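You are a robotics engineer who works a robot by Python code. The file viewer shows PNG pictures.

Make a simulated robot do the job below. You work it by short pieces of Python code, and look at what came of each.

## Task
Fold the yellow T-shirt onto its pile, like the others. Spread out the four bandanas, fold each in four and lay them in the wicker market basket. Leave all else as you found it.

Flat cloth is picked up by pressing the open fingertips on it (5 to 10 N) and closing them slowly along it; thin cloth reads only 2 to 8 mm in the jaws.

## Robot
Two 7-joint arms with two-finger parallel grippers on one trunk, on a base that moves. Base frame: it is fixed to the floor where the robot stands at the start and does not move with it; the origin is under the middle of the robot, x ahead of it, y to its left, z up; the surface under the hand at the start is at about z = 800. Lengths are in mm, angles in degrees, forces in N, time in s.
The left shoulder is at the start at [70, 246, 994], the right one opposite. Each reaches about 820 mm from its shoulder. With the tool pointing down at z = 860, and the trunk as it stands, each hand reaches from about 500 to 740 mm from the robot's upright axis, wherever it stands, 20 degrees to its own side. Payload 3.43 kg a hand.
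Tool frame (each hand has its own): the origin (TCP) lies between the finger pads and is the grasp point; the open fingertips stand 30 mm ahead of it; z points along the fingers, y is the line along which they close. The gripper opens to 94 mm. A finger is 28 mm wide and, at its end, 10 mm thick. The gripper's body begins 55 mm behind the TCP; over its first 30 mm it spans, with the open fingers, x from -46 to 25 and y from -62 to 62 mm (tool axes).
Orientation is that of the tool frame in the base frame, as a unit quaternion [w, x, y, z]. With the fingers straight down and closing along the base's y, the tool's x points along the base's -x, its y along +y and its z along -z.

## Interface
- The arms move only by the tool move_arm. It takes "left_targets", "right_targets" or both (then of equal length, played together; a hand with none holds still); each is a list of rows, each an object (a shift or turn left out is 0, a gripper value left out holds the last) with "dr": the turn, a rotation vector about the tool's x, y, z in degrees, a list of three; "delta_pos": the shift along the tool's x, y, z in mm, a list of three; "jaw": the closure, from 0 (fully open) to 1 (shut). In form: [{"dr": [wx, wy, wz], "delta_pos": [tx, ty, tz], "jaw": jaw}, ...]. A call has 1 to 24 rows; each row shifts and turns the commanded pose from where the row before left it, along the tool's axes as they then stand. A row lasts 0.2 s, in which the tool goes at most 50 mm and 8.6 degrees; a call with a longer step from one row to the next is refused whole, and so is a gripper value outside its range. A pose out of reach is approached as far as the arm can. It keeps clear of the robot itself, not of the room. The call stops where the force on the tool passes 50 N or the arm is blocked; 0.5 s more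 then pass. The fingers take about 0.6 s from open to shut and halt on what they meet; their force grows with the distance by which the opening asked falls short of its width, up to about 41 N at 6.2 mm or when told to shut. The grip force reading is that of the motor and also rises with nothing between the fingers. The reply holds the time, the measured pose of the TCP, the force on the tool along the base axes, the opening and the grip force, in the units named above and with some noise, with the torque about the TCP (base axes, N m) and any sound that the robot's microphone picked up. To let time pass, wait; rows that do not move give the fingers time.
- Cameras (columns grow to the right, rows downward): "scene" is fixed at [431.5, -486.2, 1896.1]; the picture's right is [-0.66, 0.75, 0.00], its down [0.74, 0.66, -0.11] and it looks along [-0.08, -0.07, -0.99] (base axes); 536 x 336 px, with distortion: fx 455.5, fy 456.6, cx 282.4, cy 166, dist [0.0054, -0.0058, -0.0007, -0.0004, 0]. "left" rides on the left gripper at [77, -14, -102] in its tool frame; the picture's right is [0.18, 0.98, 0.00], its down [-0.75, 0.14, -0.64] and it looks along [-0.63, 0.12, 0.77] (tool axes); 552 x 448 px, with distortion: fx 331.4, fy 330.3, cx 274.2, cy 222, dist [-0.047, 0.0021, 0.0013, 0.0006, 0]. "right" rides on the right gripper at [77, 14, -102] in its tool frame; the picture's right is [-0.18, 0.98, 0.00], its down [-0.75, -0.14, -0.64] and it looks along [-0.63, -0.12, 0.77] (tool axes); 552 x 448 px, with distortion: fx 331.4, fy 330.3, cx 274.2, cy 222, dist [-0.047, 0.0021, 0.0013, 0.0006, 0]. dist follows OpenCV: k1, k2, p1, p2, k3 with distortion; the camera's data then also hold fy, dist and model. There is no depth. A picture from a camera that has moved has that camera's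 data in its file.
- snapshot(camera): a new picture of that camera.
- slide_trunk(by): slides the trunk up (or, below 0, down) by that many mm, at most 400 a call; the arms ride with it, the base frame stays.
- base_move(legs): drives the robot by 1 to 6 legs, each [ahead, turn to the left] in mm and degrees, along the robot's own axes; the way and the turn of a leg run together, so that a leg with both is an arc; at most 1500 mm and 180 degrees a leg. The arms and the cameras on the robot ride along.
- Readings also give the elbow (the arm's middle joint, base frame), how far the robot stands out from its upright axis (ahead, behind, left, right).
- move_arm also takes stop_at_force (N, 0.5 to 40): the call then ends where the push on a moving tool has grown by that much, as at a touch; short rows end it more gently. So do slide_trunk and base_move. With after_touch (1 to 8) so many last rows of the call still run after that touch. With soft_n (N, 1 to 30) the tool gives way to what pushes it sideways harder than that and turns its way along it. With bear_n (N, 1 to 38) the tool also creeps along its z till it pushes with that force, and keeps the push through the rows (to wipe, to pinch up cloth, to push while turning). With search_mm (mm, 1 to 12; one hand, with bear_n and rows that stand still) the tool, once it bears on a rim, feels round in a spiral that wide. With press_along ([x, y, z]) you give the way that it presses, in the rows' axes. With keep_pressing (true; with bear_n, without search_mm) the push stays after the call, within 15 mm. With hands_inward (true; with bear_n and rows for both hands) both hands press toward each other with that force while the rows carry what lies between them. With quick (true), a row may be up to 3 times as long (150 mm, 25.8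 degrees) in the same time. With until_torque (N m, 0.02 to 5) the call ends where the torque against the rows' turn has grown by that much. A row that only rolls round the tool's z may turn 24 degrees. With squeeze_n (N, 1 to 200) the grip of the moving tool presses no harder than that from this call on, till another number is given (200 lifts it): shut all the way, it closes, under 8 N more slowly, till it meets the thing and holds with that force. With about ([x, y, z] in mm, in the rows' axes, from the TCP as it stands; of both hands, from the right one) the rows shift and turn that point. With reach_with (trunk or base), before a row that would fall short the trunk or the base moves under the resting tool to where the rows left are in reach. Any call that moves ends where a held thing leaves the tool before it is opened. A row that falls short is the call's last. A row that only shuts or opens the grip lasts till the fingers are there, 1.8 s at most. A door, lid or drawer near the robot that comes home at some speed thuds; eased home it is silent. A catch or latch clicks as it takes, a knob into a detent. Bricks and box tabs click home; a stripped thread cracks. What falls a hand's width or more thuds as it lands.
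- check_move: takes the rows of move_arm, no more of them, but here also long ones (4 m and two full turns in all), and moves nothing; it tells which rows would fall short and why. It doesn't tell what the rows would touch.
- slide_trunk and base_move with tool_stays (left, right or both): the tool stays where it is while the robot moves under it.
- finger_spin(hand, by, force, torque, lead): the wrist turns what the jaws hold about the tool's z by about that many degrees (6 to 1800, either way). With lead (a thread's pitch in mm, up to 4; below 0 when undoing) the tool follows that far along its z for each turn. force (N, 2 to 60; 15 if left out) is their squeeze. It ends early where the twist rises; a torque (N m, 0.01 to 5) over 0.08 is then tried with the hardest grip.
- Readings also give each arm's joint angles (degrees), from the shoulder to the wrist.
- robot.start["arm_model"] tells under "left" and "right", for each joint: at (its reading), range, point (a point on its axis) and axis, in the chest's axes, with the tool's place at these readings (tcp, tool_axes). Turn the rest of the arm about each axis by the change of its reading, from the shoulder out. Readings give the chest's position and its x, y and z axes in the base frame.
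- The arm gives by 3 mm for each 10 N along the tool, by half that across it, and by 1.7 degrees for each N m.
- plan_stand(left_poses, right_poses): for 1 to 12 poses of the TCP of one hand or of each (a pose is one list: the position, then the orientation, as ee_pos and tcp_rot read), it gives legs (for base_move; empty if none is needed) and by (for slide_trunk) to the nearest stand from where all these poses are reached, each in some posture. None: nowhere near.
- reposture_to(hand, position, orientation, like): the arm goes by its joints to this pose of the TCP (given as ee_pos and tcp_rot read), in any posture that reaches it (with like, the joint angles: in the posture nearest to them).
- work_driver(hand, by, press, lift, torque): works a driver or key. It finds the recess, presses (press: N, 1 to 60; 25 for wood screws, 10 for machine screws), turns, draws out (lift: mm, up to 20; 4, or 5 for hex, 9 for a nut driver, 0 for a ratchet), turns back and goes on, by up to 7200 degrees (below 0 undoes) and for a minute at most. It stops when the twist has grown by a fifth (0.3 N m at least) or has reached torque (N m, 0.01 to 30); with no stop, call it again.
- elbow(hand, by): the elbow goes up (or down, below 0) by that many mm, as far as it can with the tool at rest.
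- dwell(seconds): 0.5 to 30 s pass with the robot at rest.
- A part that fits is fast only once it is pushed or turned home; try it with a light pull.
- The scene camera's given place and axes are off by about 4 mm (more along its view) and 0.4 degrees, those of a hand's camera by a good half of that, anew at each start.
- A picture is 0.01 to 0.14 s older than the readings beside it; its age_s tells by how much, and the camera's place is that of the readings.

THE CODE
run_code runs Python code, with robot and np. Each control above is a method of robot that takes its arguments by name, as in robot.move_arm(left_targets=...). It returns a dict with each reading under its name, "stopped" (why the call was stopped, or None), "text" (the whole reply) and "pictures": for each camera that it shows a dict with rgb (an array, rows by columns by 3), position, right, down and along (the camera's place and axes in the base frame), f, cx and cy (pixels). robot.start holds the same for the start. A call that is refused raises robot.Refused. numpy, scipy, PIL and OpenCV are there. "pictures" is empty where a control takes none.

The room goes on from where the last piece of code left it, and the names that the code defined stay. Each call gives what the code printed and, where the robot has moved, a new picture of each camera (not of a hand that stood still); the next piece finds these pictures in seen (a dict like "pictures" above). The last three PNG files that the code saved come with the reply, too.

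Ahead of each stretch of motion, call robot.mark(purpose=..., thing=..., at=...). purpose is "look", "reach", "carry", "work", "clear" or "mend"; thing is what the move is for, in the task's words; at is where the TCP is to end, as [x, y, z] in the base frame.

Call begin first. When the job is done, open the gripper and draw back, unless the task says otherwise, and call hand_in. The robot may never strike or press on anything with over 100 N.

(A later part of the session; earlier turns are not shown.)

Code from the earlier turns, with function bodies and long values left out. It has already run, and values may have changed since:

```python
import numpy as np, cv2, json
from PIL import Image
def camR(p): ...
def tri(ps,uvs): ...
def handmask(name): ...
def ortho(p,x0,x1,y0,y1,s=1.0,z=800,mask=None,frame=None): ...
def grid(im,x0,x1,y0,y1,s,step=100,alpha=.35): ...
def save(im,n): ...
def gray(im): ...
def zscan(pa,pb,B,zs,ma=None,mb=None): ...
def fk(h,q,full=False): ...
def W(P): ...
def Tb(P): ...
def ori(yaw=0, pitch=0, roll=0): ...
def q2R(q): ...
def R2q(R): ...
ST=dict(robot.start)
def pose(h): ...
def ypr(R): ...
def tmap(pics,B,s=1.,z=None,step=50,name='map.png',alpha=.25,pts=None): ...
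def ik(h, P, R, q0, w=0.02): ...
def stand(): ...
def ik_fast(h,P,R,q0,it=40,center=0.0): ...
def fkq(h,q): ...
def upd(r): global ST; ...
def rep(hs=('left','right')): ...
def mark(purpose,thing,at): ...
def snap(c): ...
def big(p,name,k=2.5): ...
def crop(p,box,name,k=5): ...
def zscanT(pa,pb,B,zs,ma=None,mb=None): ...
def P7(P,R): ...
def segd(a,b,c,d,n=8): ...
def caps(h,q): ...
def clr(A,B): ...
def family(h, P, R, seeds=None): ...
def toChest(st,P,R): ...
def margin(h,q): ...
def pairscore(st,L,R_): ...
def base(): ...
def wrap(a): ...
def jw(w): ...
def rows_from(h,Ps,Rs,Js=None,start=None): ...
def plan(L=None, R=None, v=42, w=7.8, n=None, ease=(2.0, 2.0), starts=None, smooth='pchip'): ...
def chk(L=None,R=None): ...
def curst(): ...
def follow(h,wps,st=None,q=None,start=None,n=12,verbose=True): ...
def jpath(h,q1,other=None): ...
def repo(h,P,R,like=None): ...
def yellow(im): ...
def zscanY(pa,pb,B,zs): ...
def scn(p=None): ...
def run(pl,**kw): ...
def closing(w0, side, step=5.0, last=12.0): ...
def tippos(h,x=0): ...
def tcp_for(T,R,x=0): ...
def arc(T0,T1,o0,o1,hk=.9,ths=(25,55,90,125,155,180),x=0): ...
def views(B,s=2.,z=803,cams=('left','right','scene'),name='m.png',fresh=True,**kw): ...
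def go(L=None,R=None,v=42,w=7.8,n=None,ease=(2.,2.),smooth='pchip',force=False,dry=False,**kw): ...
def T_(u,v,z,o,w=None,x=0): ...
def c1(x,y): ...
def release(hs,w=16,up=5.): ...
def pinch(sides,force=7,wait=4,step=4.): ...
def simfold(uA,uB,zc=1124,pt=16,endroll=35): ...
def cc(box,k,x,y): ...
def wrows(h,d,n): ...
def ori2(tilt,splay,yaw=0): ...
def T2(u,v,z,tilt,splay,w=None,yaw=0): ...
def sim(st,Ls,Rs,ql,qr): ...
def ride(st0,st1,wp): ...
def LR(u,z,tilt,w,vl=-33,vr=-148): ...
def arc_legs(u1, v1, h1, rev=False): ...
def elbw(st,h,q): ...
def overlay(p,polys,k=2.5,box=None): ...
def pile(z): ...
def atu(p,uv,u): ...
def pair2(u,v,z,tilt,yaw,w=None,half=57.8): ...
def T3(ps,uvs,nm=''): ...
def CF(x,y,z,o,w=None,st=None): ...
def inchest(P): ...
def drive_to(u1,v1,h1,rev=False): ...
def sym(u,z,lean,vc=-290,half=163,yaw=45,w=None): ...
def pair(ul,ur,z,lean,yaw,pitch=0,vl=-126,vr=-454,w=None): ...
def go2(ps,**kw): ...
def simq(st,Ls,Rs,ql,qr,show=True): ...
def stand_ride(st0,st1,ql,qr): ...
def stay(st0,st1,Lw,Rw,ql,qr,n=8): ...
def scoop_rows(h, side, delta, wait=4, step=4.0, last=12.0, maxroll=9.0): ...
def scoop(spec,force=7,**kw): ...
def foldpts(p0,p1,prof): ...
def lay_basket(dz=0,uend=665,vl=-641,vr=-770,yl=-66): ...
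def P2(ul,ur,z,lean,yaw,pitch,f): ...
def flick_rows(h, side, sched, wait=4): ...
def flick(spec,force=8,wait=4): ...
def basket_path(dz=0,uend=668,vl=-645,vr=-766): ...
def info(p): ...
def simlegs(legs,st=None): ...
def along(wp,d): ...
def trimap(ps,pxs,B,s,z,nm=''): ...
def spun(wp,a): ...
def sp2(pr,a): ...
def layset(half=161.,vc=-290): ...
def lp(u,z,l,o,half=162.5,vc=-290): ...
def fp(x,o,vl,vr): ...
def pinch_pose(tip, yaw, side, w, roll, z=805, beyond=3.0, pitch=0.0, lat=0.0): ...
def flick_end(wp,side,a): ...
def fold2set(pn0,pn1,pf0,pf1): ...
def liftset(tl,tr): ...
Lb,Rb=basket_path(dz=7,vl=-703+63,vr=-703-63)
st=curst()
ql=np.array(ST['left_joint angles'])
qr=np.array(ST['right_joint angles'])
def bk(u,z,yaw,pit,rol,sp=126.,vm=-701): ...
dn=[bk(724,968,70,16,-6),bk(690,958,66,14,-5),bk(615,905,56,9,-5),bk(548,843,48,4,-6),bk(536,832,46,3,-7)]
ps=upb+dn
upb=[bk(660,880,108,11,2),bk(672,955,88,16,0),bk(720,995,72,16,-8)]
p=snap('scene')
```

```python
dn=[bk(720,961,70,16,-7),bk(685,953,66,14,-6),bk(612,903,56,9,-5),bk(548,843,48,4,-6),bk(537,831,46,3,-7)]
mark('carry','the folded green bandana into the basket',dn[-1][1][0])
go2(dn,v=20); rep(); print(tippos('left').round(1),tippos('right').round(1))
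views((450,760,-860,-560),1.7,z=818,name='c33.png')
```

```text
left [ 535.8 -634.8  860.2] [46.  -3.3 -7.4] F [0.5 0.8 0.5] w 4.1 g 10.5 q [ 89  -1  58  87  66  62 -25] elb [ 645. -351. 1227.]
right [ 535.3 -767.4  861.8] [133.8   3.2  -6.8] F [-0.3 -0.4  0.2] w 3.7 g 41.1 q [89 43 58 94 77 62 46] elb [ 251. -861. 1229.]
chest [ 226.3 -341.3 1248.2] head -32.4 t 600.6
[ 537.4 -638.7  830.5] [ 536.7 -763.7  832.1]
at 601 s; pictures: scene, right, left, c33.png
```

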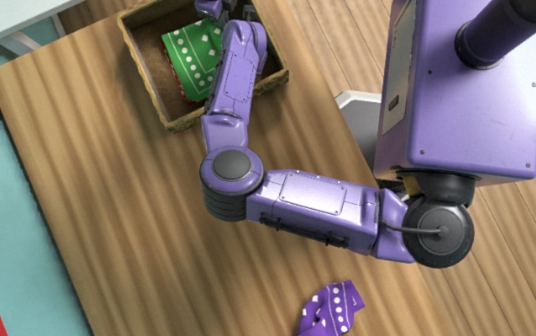

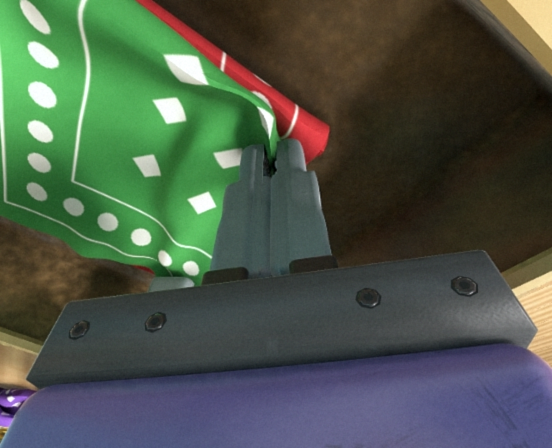

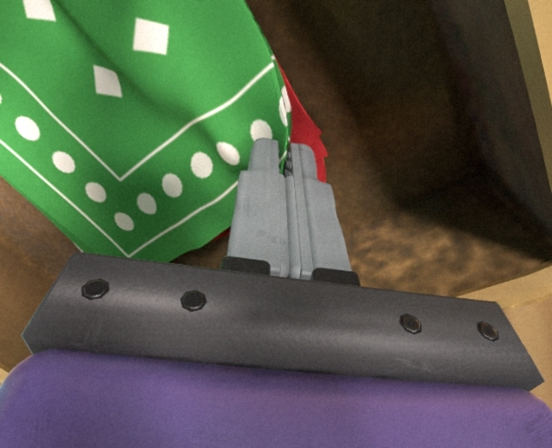

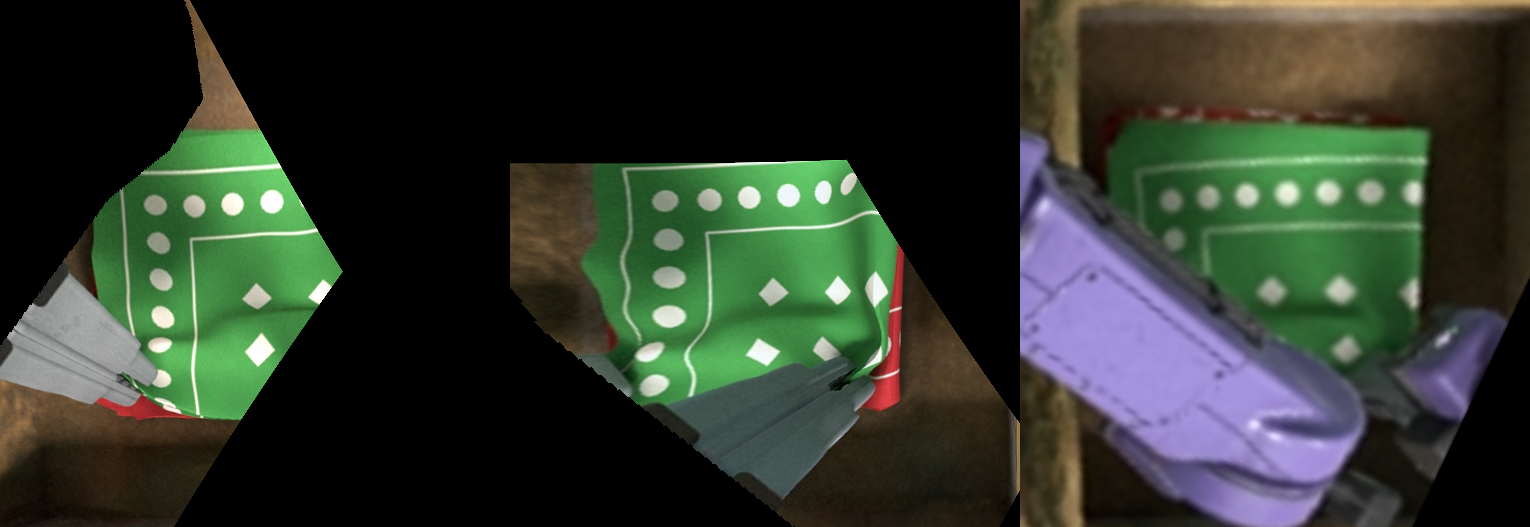

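```python
go2([bk(535,826,45,2,-7)],v=10,ease=(0,0))
mark('clear','the green bandana in the basket',(500,-770,990))
release(['left','right'],w=24,up=4)
go2([bk(517,842,45,2,-8,sp=160),bk(505,900,45,2,-8,sp=170),bk(500,965,45,2,-8,sp=175)],v=30); rep()
views((450,760,-860,-560),1.7,z=820,name='c34.png')
```

```text
left [ 497.8 -610.5  995.1] [45.  -1.9 -8. ] F [-0.4  0.2 -0.5] w 24.1 g 0.1 q [106   4  67 106  71  74 -23] elb [ 652. -330. 1317.]
right [ 497.3 -792.5  995.2] [134.8   2.   -8.2] F [ 0.1  0.8 -1.6] w 23.7 g 0.0 q [108  59  58 110  78  77  37] elb [ 169. -875. 1287.]
chest [ 226.4 -341.6 1248.1] head -32.4 t 604.2
at 604 s; pictures: scene, right, left, c34.png
```

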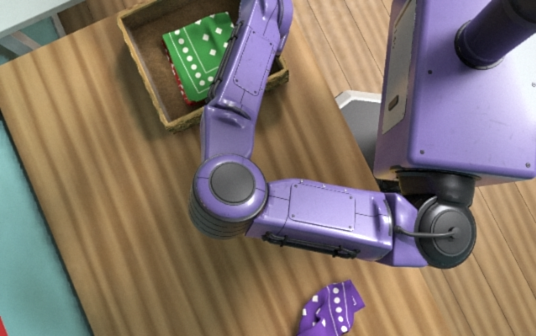

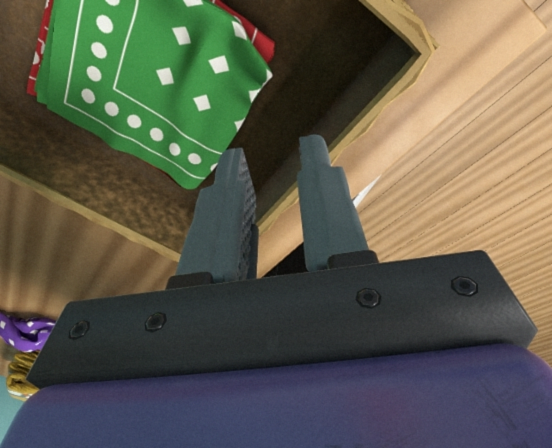

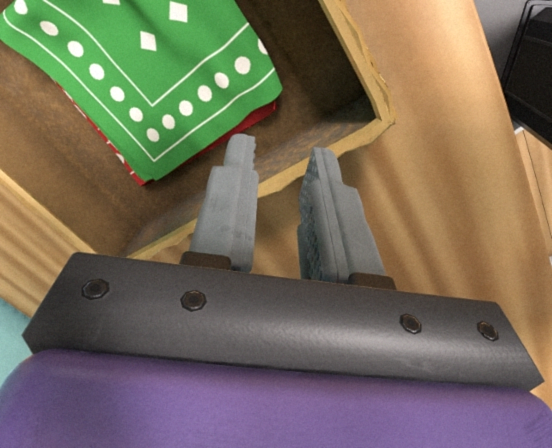

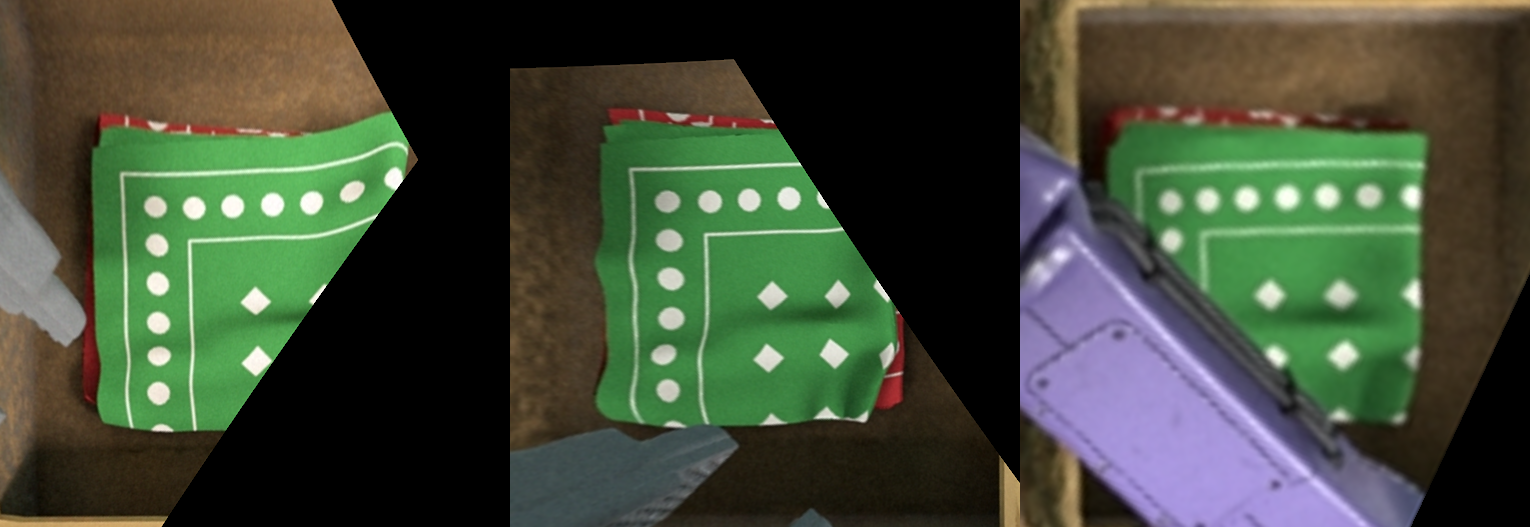

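```python
import os,glob
print(os.getcwd()); fs=sorted(glob.glob('*'),key=os.path.getmtime)[-25:]; print(fs)
for d in ('..','/workdir','/workdir/runs'):
    try: print(d,os.listdir(d)[:20])
    except Exception as e: print(d,e)
p=snap('scene'); tmap([('scene',scn(p))],(400,760,-130,130),3.,z=810,name='c35.png')
```

```text
/workdir/runs/start0
['c12_s.png', 'c13_s.png', 'c14_map.png', 'c15_s.png', 'c16_s.png', 'c17_map.png', 'c17_purple.png', 'c18.png', 'c19.png', 'c20.png', 'c21.png', 'c22.png', 'c23.png', 'c24.png', 'c25.png', 'c26.png', 'c27.png', 'c28.png', 'c29.png', 'c30.png', 'c31.png', 'c32.png', 'c33.png', 'c34.png', 'pics']
.. ['start0']
/workdir ['pics', 'runs']
/workdir/runs ['start0']
at 604 s; pictures: c35.png
```

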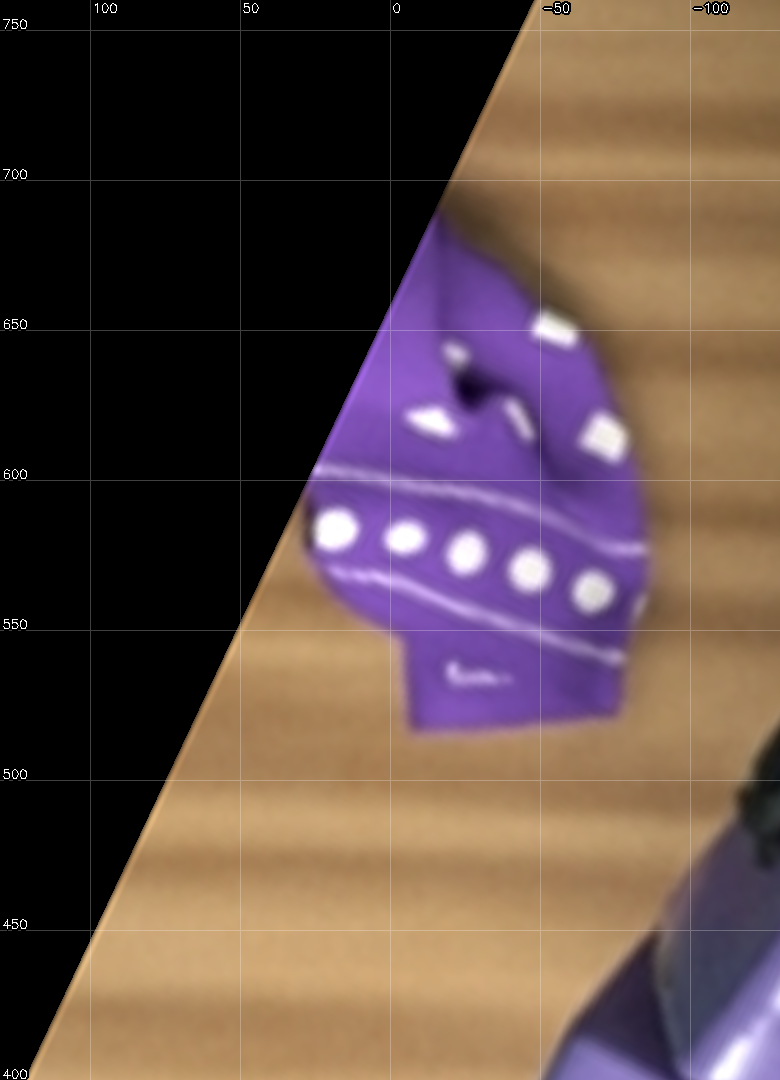

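```python
fs=sorted(glob.glob('pics/*'),key=os.path.getmtime); print(len(fs)); print(fs[-130:])
```

```text
1590
['pics/763_right.json', 'pics/027_left.json', 'pics/629_left.png', 'pics/003_right.json', 'pics/654_left.json', 'pics/294_scene.json', 'pics/027_right.png', 'pics/686_scene.png', 'pics/562_left.json', 'pics/755_scene.png', 'pics/825_right.png', 'pics/096_right.json', 'pics/496_left.png', 'pics/116_right.json', 'pics/794_left.png', 'pics/843_scene.json', 'pics/296_scene.png', 'pics/178_right.png', 'pics/656_right.json', 'pics/165_left.png', 'pics/473_left.json', 'pics/408_scene.png', 'pics/202_scene.png', 'pics/642_left.png', 'pics/068_scene.json', 'pics/308_right.json', 'pics/649_right.png', 'pics/451_right.json', 'pics/366_left.json', 'pics/120_right.png', 'pics/136_left.json', 'pics/726_scene.png', 'pics/370_left.json', 'pics/604_left.png', 'pics/607_right.json', 'pics/413_scene.json', 'pics/209_left.json', 'pics/518_scene.json', 'pics/133_left.png', 'pics/449_right.png', 'pics/194_right.json', 'pics/294_left.png', 'pics/851_right.json', 'pics/079_right.json', 'pics/390_scene.json', 'pics/149_left.json', 'pics/600_left.json', 'pics/805_right.json', 'pics/591_left.png', 'pics/457_scene.png', 'pics/601_scene.png', 'pics/690_left.png', 'pics/156_left.png', 'pics/420_left.json', 'pics/095_scene.json', 'pics/136_scene.png', 'pics/109_right.json', 'pics/152_right.json', 'pics/003_left.png', 'pics/560_right.json', 'pics/533_right.json', 'pics/235_scene.json', 'pics/300_scene.json', 'pics/532_scene.png', 'pics/620_right.json', 'pics/020_right.png', 'pics/140_scene.json', 'pics/232_scene.json', 'pics/334_scene.png', 'pics/156_scene.json', 'pics/144_right.json', 'pics/645_right.json', 'pics/473_right.json', 'pics/765_left.png', 'pics/701_right.json', 'pics/601_right.png',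 'pics/680_left.json', 'pics/458_scene.png', 'pics/740_right.json', 'pics/225_left.png', 'pics/601_left.json', 'pics/436_right.json', 'pics/670_scene.png', 'pics/457_scene.json', 'pics/176_right.json', 'pics/773_scene.json', 'pics/476_left.png', 'pics/035_scene.png', 'pics/001_scene.json', 'pics/661_right.png', 'pics/358_scene.json', 'pics/659_left.png', 'pics/447_right.png', 'pics/859_right.json', 'pics/119_left.json', 'pics/340_scene.json', 'pics/296_right.png', 'pics/277_left.json', 'pics/060_left.png', 'pics/134_right.png', 'pics/437_left.json', 'pics/680_scene.png', 'pics/305_right.png', 'pics/296_left.json', 'pics/363_right.json', 'pics/252_left.png', 'pics/000_right.json', 'pics/194_right.png', 'pics/225_left.json', 'pics/713_left.json', 'pics/455_right.json', 'pics/313_right.png', 'pics/161_left.json', 'pics/257_scene.json', 'pics/792_left.png', 'pics/816_right.json', 'pics/488_right.png', 'pics/267_left.json', 'pics/683_scene.json', 'pics/683_scene.png', 'pics/363_scene.json', 'pics/636_right.png', 'pics/544_right.json', 'pics/084_left.png', 'pics/636_scene.png', 'pics/445_scene.png', 'pics/344_right.json', 'pics/840_scene.png', 'pics/719_right.png', 'pics/238_right.png']
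at 604 s; pictures: none, as the robot has not moved
```

```python
import json
ls=sorted(glob.glob('pics/*_left.json'))[-45:]
def loadpic(fn):
    d=json.load(open(fn)); d['rgb']=np.array(Image.open(fn[:-5]+'.png').convert('RGB')); return d
print(json.load(open(ls[-1])))
for fn in ls:
    d=json.load(open(fn)); print(fn,Tb(d['position']).round())
```

```text
{'position': [149.7, -785.6, 1099.6], 'right': [-0.538, 0.8328, -0.1304], 'down': [0.6316, 0.5008, 0.5918], 'along': [0.5582, 0.2361, -0.7955], 'f': 331.4, 'cx': 274.2, 'cy': 222.0, 'fy': 330.3, 'dist': [-0.047, 0.0021, 0.0013, 0.0006, 0], 'model': 'radial', 'age_s': 0.04}
pics/725_left.json [ 547. -304.  933.]
pics/726_left.json [ 547. -304.  933.]
pics/729_left.json [ 540. -287.  987.]
pics/730_left.json [ 540. -287.  987.]
pics/732_left.json [ 540. -287.  987.]
pics/736_left.json [ 658. -166. 1311.]
pics/740_left.json [ 678. -153. 1301.]
pics/744_left.json [ 305. -149.  928.]
pics/748_left.json [ 703. -152. 1292.]
pics/752_left.json [ 607. -153. 1218.]
pics/756_left.json [ 303. -146.  933.]
pics/762_left.json [ 800. -158.  953.]
pics/765_left.json [ 800. -158.  953.]
pics/771_left.json [ 832. -131.  982.]
pics/774_left.json [ 832. -131.  982.]
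pics/776_left.json [ 832. -131.  982.]
pics/779_left.json [ 485. -422.  975.]
pics/781_left.json [ 485. -422.  975.]
pics/785_left.json [ 490. -433.  934.]
pics/787_left.json [ 490. -433.  934.]
pics/792_left.json [ 486. -423.  925.]
pics/794_left.json [ 486. -423.  925.]
pics/798_left.json [ 453. -330. 1018.]
pics/802_left.json [ 471. -173.  941.]
pics/805_left.json [ 471. -173.  941.]
pics/808_left.json [ 472. -164.  931.]
pics/813_left.json [ 475. -156.  989.]
pics/816_left.json [ 475. -156.  989.]
pics/819_left.json [ 504. -191.  979.]
pics/821_left.json [ 504. -191.  979.]
pics/824_left.json [ 511. -194.  938.]
pics/826_left.json [ 511. -194.  938.]
pics/828_left.json [ 535. -221.  934.]
pics/830_left.json [ 535. -221.  934.]
pics/832_left.json [ 535. -221.  934.]
pics/840_left.json [ 418. -678. 1196.]
pics/843_left.json [ 638. -681. 1008.]
pics/846_left.json [ 713. -689.  973.]
pics/849_left.json [ 713. -689.  973.]
pics/851_left.json [ 713. -689.  973.]
pics/855_left.json [ 705. -675. 1143.]
pics/858_left.json [ 487. -688.  966.]
pics/861_left.json [ 487. -688.  966.]
pics/867_left.json [ 446. -664. 1100.]
pics/870_left.json [ 446. -664. 1100.]
at 604 s; pictures: none, as the robot has not moved
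```

```python
pp=[loadpic(f'pics/{n}_left.json') for n in (752,748,740)]
B=(480,860,-110,190)
save(np.hstack([grid(tmap([('left',p)],B,2.2,z=804,name=None),*B,2.2,50,.25) for p in pp[:2]]),'c36.png')
crop(pp[0],(320,20,552,280),'c37.png',k=4)
```

```text
at 604 s; pictures: c36.png, c37.png
```

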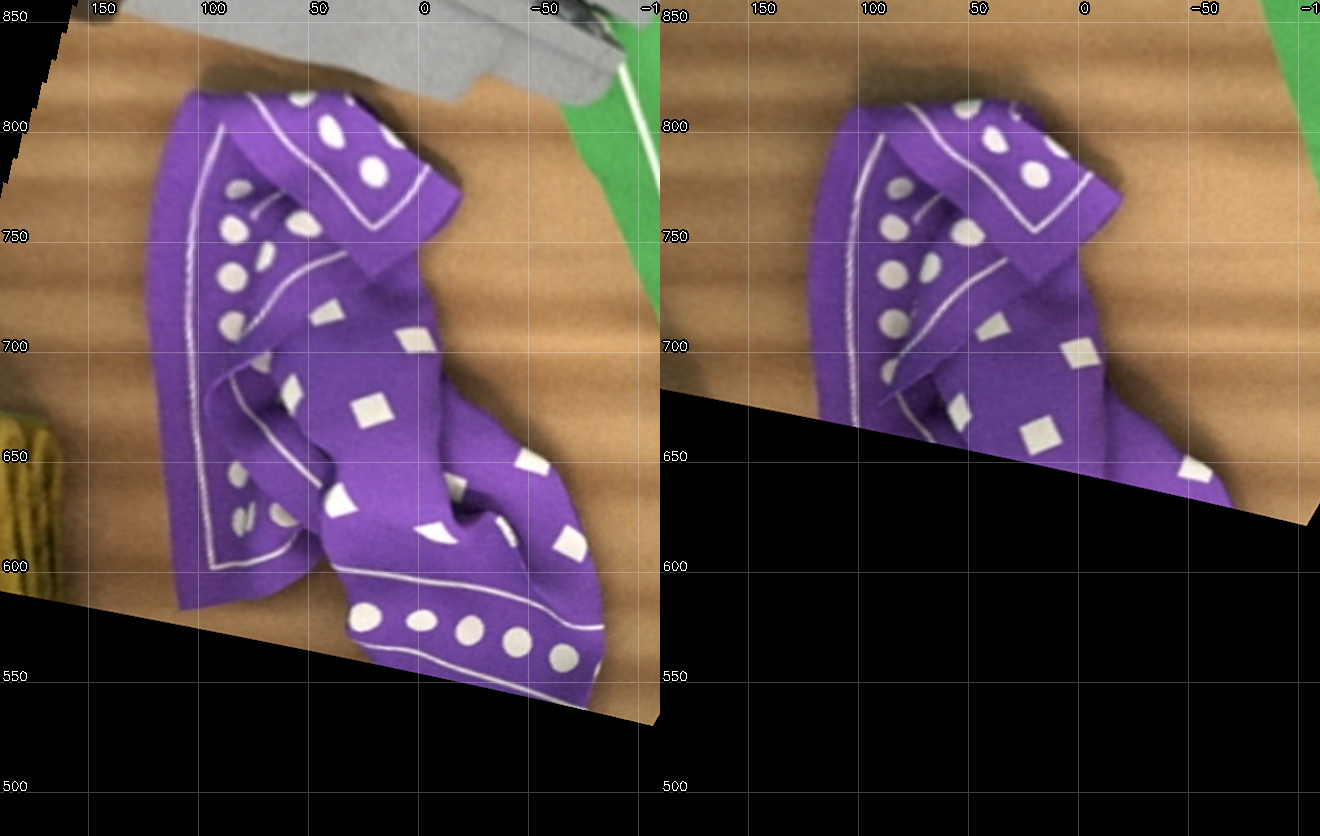

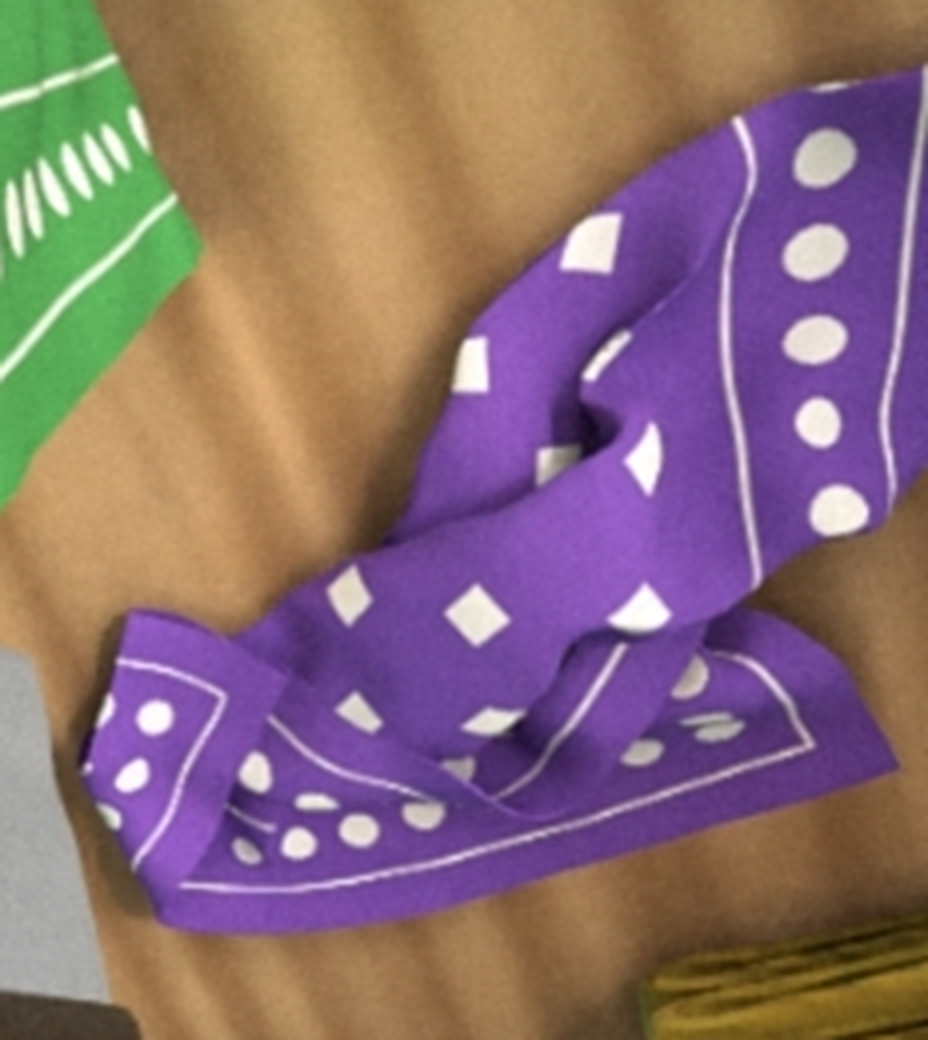

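```python
simlegs([[-150,32]])
mark('reach','the purple bandana',(521,-12,880))
upd(robot.base_move(legs=[[-150,31.5]])); print(np.round(base(),1),tippos('left').round(),tippos('right').round())
st=curst(); ql=np.array(ST['left_joint angles']); qr=np.array(ST['right_joint angles'])
hl=T_(520,-12,850,(45,2,-5),24)
Ls=[T_(500,-200,935,(58,0,-6),24),hl]; Rs=[T_(530,-540,985,(-130,4,0),26),T_(500,-540,990,(-70,6,6),26)]
a,b,w,c=simq(st,Ls,Rs,ql,qr)
if w<2 and c>10:
    go(Ls,Rs,w=8.2); rep()
    a=tmap([('left',snap('left'))],(480,600,-80,40),6,z=802,step=20,name='c38.png')
```

```text
84 -303 -0.4
[  82.5 -297.8   -0.9] [ 459. -388.  965.] [ 550. -538.  965.]
[ 497. -198.  965.] [112  35  51 121  70  65 -57] 0 | [ 531. -538. 1015.] [117  52  51 113  74  86 -22] 0 clr 199
[517. -11. 880.] [112  58  31 114  67  52 -93] 0 | [ 496. -538. 1020.] [127  58  43 129  64  79 -68] 0 clr 357
left [517.3 -11.1 879.2] [45.   2.  -4.8] F [ 0.1 -0.3  0.1] w 24.1 g 0.0 q [113  57  31 114  67  52 -93] elb [ 328.  180. 1290.]
right [ 496.  -538.4 1019.2] [-70.1   6.    6.2] F [ 0.1 -0.1 -0.6] w 26.6 g 0.0 q [128  58  42 129  65  78 -68] elb [ 294. -782. 1336.]
chest [  84.1 -298.2 1248.1] head -1.0 t 610.6
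at 611 s; pictures: scene, right, left, c38.png
```

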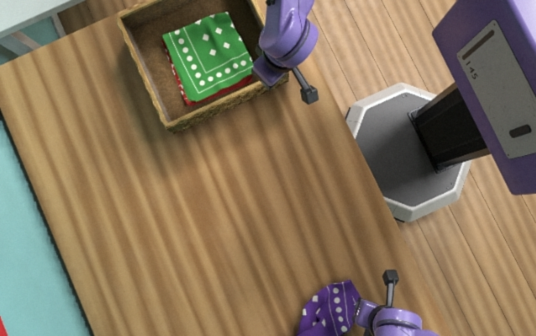

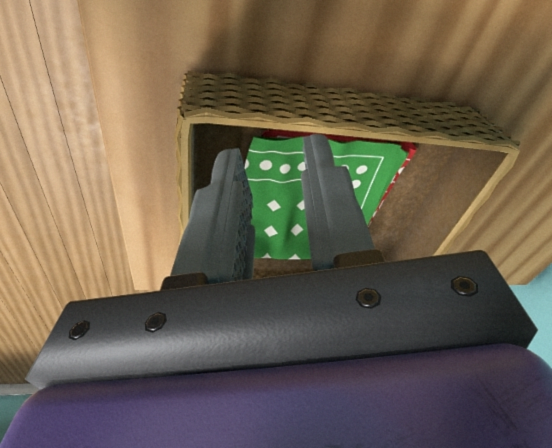

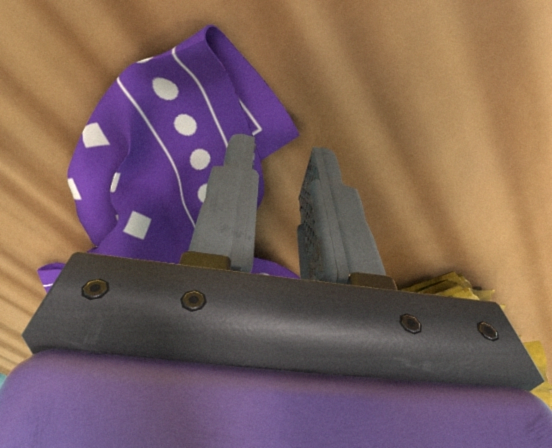

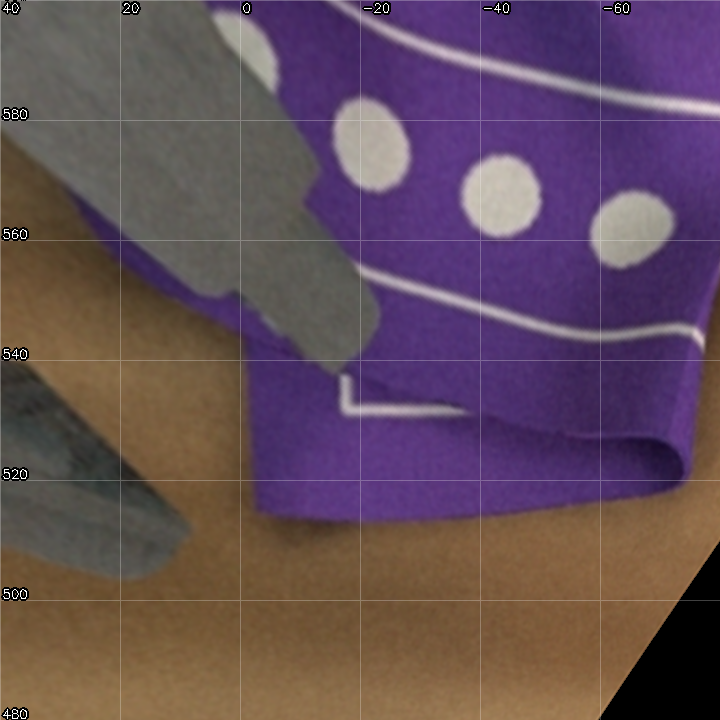

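```python
gl=pinch_pose((514.5,-2.5),47,-1,24.5,-6,z=805.5,beyond=2.5)
go([along(gl,-12),gl],v=20); p0=snap('left')
mark('work','pinch a corner of the purple bandana',gl[0])
flick({'left':(-1,[(20.5,.8),(16.5,1),(12.5,0),(5,-3)])},force=7.5); rep(['left']); p1=snap('left')
save(cv2.resize(np.hstack([p['rgb'][60:240,150:420] for p in (p0,p1)]),None,fx=2.8,fy=2.8,interpolation=cv2.INTER_CUBIC),'c39.png')
```

```text
['left_mean force: [-0.88, 1.79, 5.43]', 'right_mean force: [-0.69, -0.31, -0.73]']
left [528.4 -15.6 831.7] [47.1  0.1 -3.1] F [-1.5  1.   6.6] w 1.5 g 41.4 q [102  50  34 104  72  47 -91] elb [ 360.  156. 1265.]
chest [  83.  -298.1 1248.2] head -1.0 t 614.3
at 614 s; pictures: scene, left, c39.png
```

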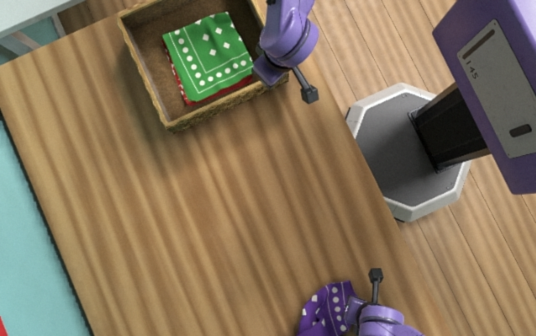

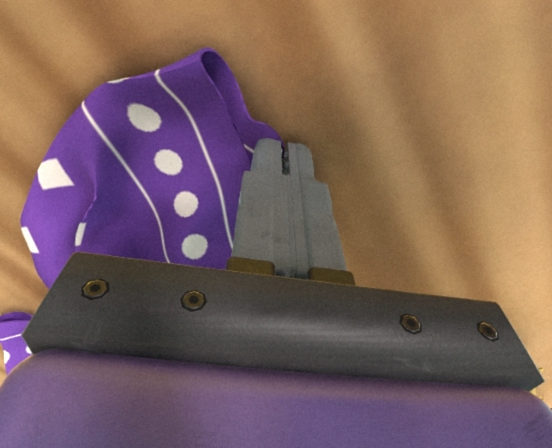

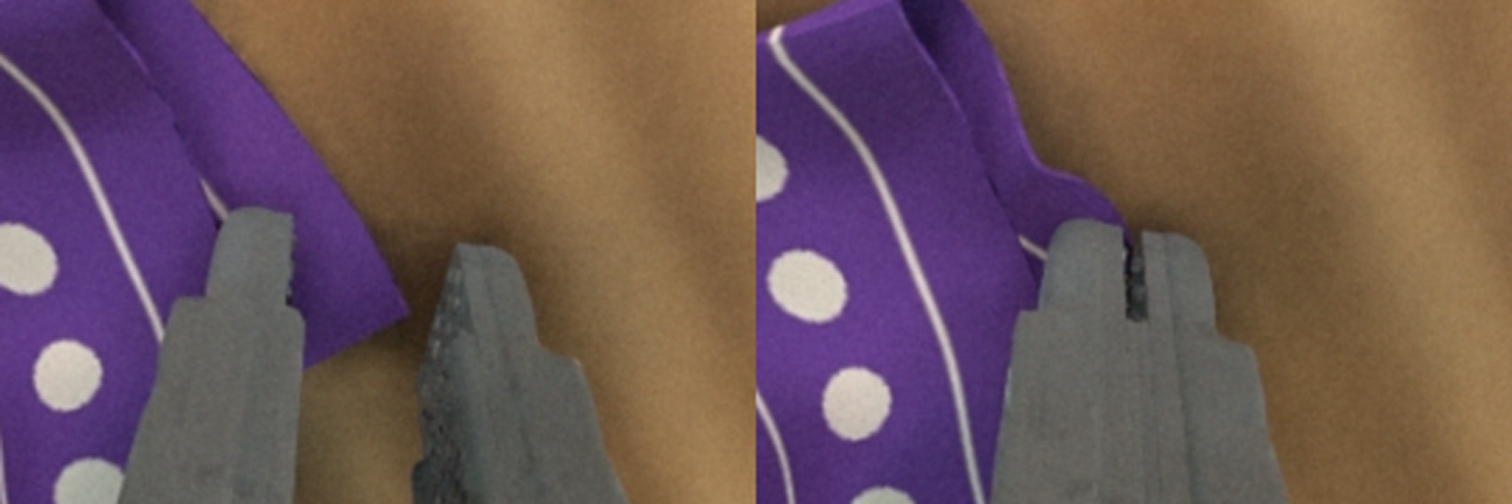

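```python
st=curst(); ql=np.array(ST['left_joint angles']); qr=np.array(ST['right_joint angles'])
Ls=[T_(535,-30,880,(47,2,-8)),T_(600,-140,1110,(42,12,-24)),T_(685,-340,1310,(34,20,-36))]
follow('left',Ls)
mark('work','spread out the purple bandana',Ls[-1][0])
go(Ls,v=38); rep()
p=snap('scene'); crop(p,(110,60,380,336),'c40.png',k=3)
```

```text
left [531.23936415 -27.91078959 909.68994473] [116  58  33 116  69  53 -91] err 0.1 elbow [232. 483.  51.]
left [ 587.60068583 -134.74484845 1136.80746893] [137  52  49 121  77  64 -93] err 0.0 elbow [218. 461. 129.]
left [ 668.25759616 -330.02298035 1332.80681899] [ 134   18   70   82   92   68 -107] err 0.0 elbow [281. 309. 191.]
left [ 667.9 -329.  1330.7] [ 33.9  19.6 -35.9] F [-1.2 -0.4 -0.9] w 1.5 g 41.7 q [ 134   18   70   82   93   68 -107] elb [ 369.    6. 1440.]
right [ 496.2 -538.6 1019.3] [-70.3   6.1   6.1] F [-0.9 -0.4 -1.1] w 26.6 g 0.0 q [128  58  42 129  65  78 -68] elb [ 294. -782. 1336.]
chest [  84.  -298.2 1248.1] head -1.0 t 618.5
at 619 s; pictures: scene, left, c40.png
```

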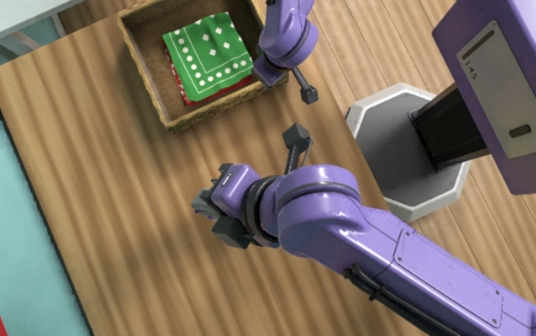

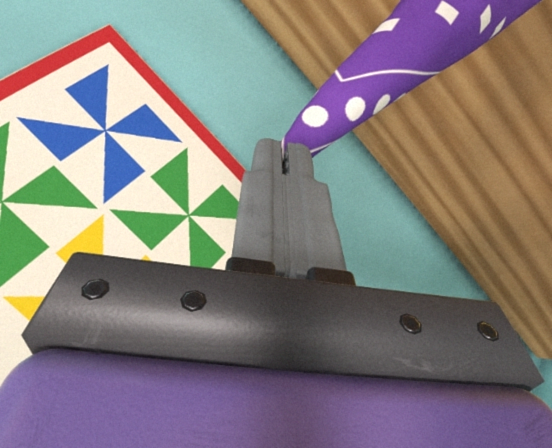

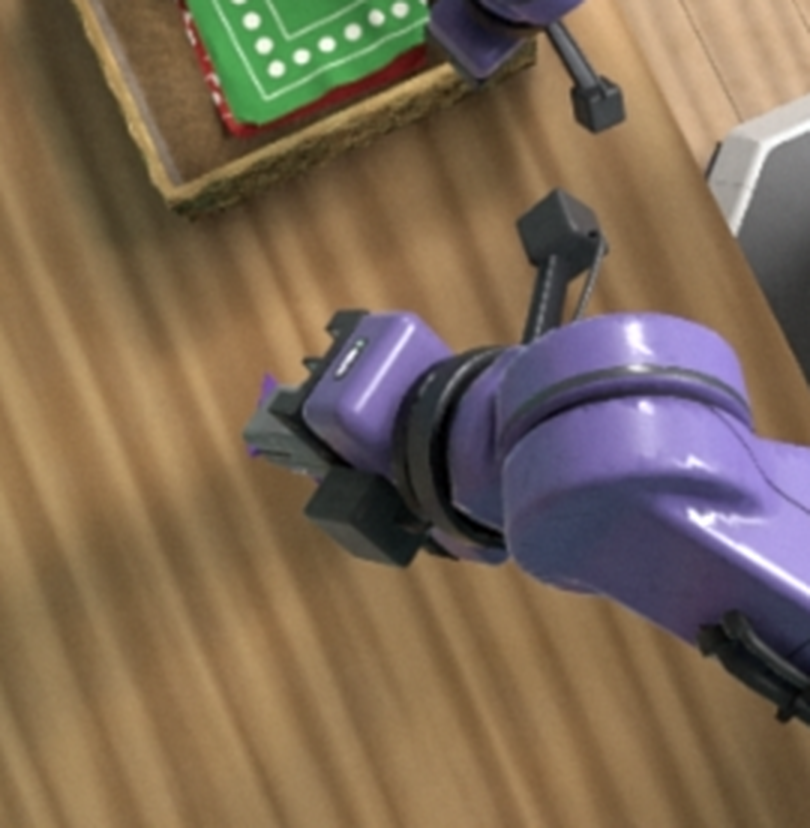

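```python
Ls=[T_(668,-325,1262,(37,16,-35)),T_(635,-295,1215,(40,13,-34)),T_(535,-208,1060,(45,6,-30)),T_(445,-135,925,(45,0,-26)),T_(432,-124,903,(45,0,-25))]
follow('left',Ls)
mark('work','spread out the purple bandana',Ls[-1][0])
go(Ls,v=30); rep(['left'])
p=snap('scene'); tmap([('scene',scn(p))],(380,830,-520,-50),2.2,z=808,name='c41_map.png')
```

```text
left [ 652.23470143 -315.33413933 1285.6225845 ] [134  22  67  91  91  64 -97] err 0.0 elbow [279. 330. 184.]
left [ 619.93087697 -285.74526081 1239.2336818 ] [135  29  64 104  87  61 -86] err 0.1 elbow [267. 366. 177.]
left [ 522.47308779 -199.31370877 1085.83843678] [133  48  48 134  65  53 -61] err 0.0 elbow [237. 447. 128.]
left [ 435.70074368 -125.70074368  951.96382139] [121  67  28 143  38  47 -59] err 4.9 elbow [191. 508.  42.]
left [ 423.03491284 -115.03491284  930.18923361] [109  74  35 143  32  51 -65] err 4.9 elbow [168. 520.   8.]
left [ 424.9 -114.8  928.4] [ 45.1   0.4 -25.2] F [-0.4 -0.2 -0.1] w 1.5 g 40.8 q [120  68  23 143  30  46 -55] elb [ 281.  208. 1286.]
chest [  84.  -298.1 1248.1] head -1.0 t 623.5
at 624 s; pictures: scene, left, c41_map.png
```

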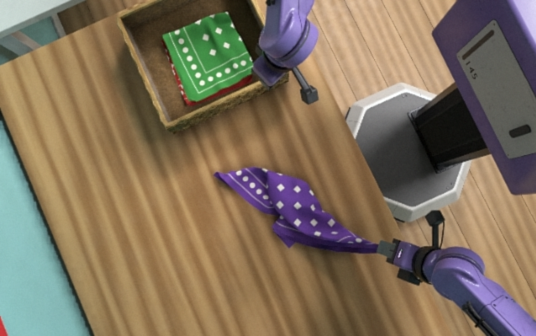

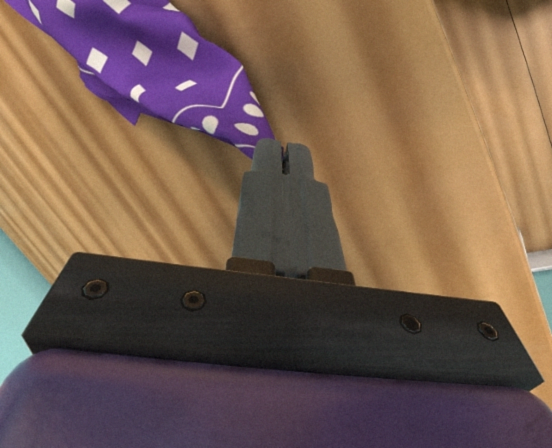

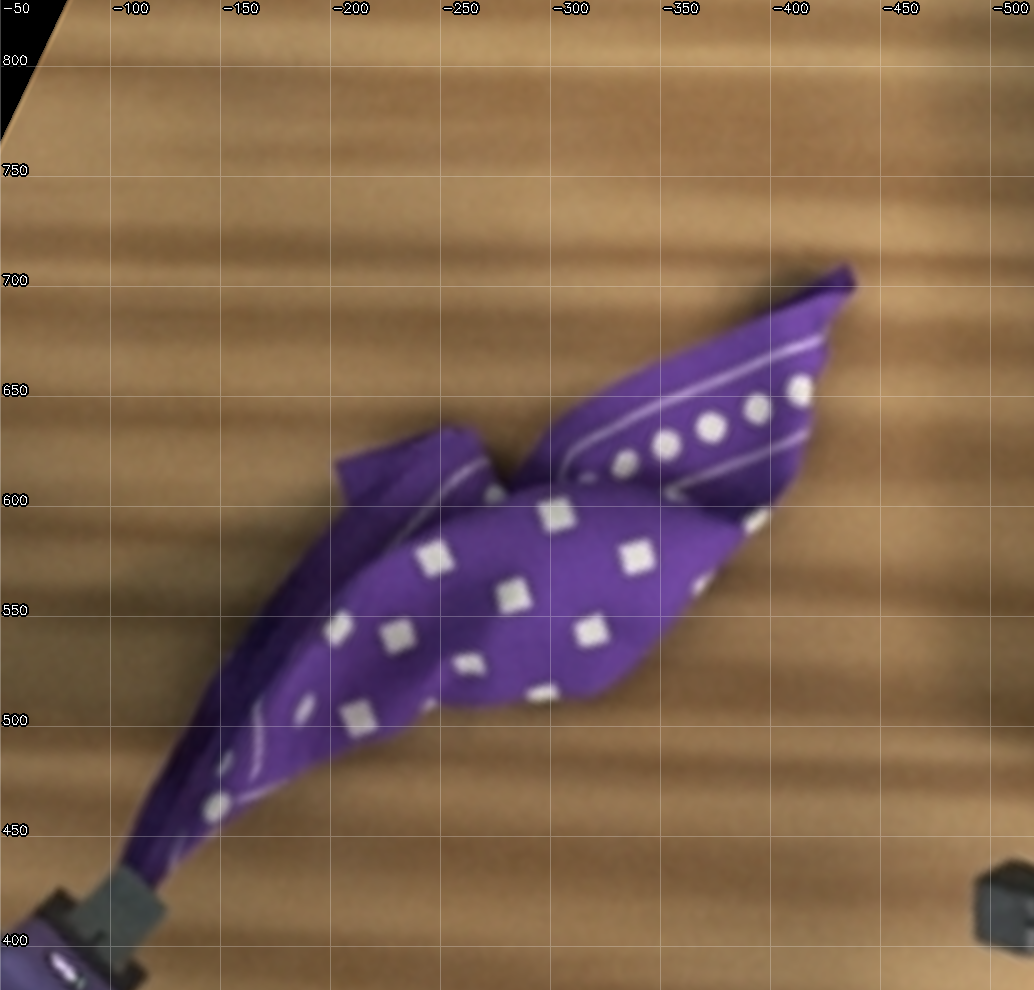

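```python
pl=snap('left'); im=pl['rgb'][0:180,0:300].astype(float); im=np.clip((im/255)**.7*255,0,255).astype(np.uint8)
save(cv2.resize(im,None,fx=4,fy=4,interpolation=cv2.INTER_CUBIC),'c42_l.png')
acc=np.mean([snap('scene')['rgb'].astype(float) for _ in range(4)],0)[155:275,205:400]; im=np.clip((acc/255)**.65*255,0,255).astype(np.uint8)
save(cv2.resize(im,None,fx=6,fy=6,interpolation=cv2.INTER_CUBIC),'c42_s.png')
```

```text
at 624 s; pictures: c42_l.png, c42_s.png
```

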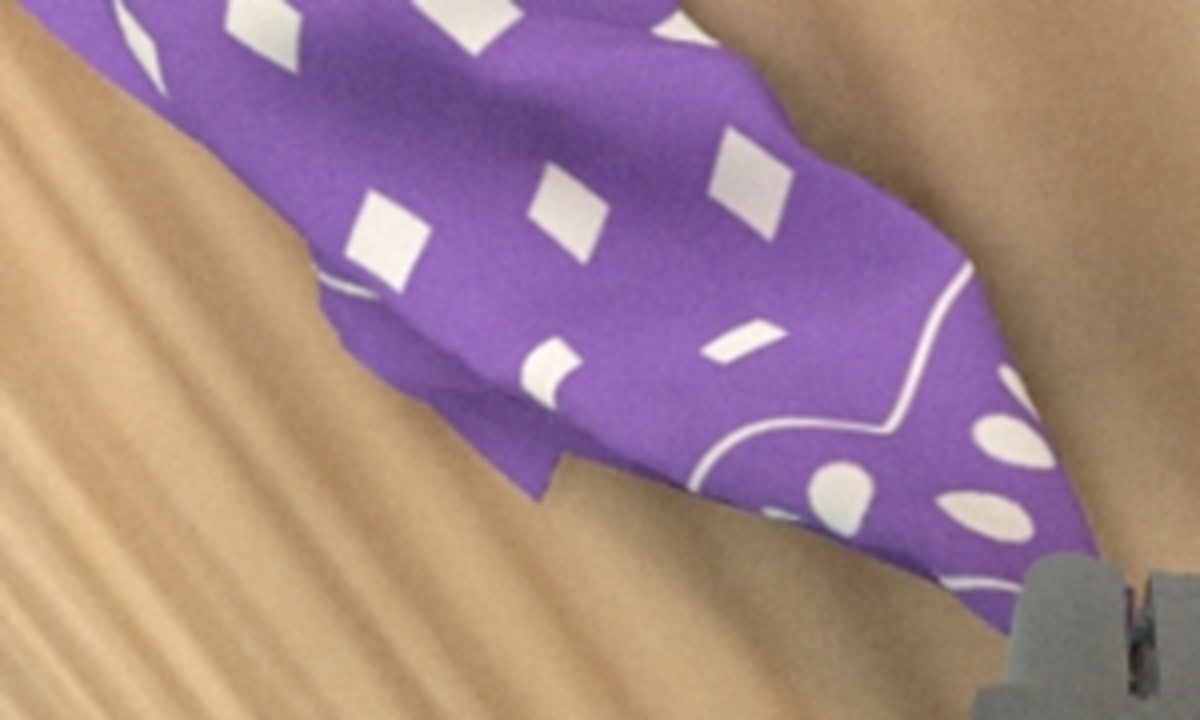

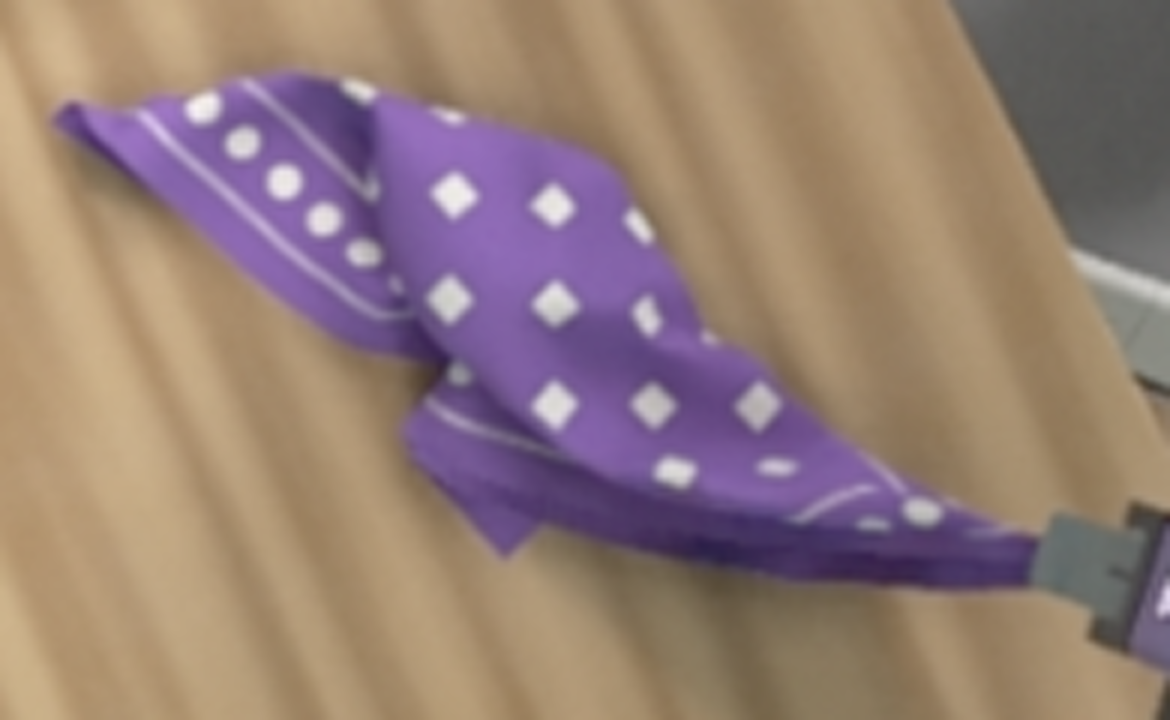

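```python
st=curst(); ql=np.array(ST['left_joint angles']); qr=np.array(ST['right_joint angles'])
Ls=[spun(T_(530,-205,1060,(45,6,-30)),35),spun(T_(635,-295,1235,(40,13,-34)),105),spun(T_(685,-340,1315,(34,20,-36)),180)]
Rs=[T_(490,-535,990,(-45,10,6),26),T_(480,-525,990,(-10,18,4),26),T_(470,-515,990,(20,24,0),26)]
a,b,w,c=simq(st,Ls,Rs,ql,qr)
Ld=[spun(x,185) for x in [T_(668,-325,1262,(37,16,-35)),T_(635,-295,1215,(40,13,-34)),T_(540,-212,1060,(45,6,-30)),T_(455,-143,925,(45,0,-26)),T_(442,-132,903,(45,0,-25))]]
follow('left',Ld,q=a)
if w<2 and c>10:
    mark('mend','turn the purple bandana over to free a corner',Ls[-1][0])
    go(Ls,Rs,v=40,w=8.3); rep()
```

```text
[ 517. -196. 1086.] [125  53  56 136  60  60 -30] 4 | [ 484. -534. 1019.] [131  59  38 134  61  75 -87] 0 clr 197
[ 620. -286. 1259.] [126  32  77 103  77  73  14] 0 | [ 471. -525. 1018.] [ 137   62   31  141   53   68 -113] 0 clr 216
[ 668. -330. 1338.] [125  20  83  81  77  78  71] 0 | [ 459. -519. 1017.] [ 138   69   27  143   51   62 -142] 12 clr 286
left [ 652.23470143 -315.33413933 1285.6225845 ] [122  25  82  91  75  76  86] err 0.0 elbow [305. 343. 142.]
left [ 619.93087697 -285.74526081 1239.2336818 ] [121  33  80 104  71  74  96] err 0.0 elbow [294. 381. 127.]
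left [ 527.47308779 -203.31370877 1085.83843678] [112  55  68 133  55  67 115] err 0.0 elbow [249. 467.  62.]
left [ 445.70074368 -133.70074368  951.96382139] [ 99  73  52 142  36  56 117] err 0.0 elbow [178. 516.  -1.]
left [ 433.03491284 -123.03491284  930.18923361] [ 96  75  49 142  32  55 117] err 0.0 elbow [170. 520.  -8.]
at 624 s; pictures: none, as the robot has not moved
```

```python
Rs=[T_(505,-535,985,(-50,8,6),26),T_(515,-530,980,(-25,12,4),26),T_(525,-525,975,(0,15,4),26)]
a,b,w,c=simq(st,Ls,Rs,ql,qr)
if w<6 and c>10:
    mark('mend','turn the purple bandana over to free a corner',Ls[-1][0])
    go(Ls,Rs,v=40,w=8.3); rep()
```

```text
[ 517. -196. 1086.] [125  53  56 136  60  60 -30] 4 | [ 500. -534. 1015.] [128  57  40 130  64  74 -85] 0 clr 192
[ 620. -286. 1259.] [126  32  77 103  77  73  14] 0 | [ 508. -529. 1009.] [ 129   55   38  129   63   69 -106] 0 clr 191
[ 668. -330. 1338.] [125  20  83  81  77  78  71] 0 | [ 517. -527. 1004.] [ 130   57   35  129   65   61 -130] 0 clr 250
left [ 669.5 -328.7 1338.1] [-146.   -19.7   36. ] F [-1.4 -0.1 -1.6] w 1.5 g 41.1 q [128  20  80  81  82  75  71] elb [ 387.   13. 1416.]
right [ 517.5 -527.1 1003.7] [ 0.2 14.9  4.1] F [-1.2 -0.6 -0.7] w 26.6 g 0.1 q [ 130   57   35  129   65   60 -130] elb [ 293. -781. 1342.]
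chest [  84.  -298.3 1248.4] head -1.0 t 628.6
at 629 s; pictures: scene, right, left
```

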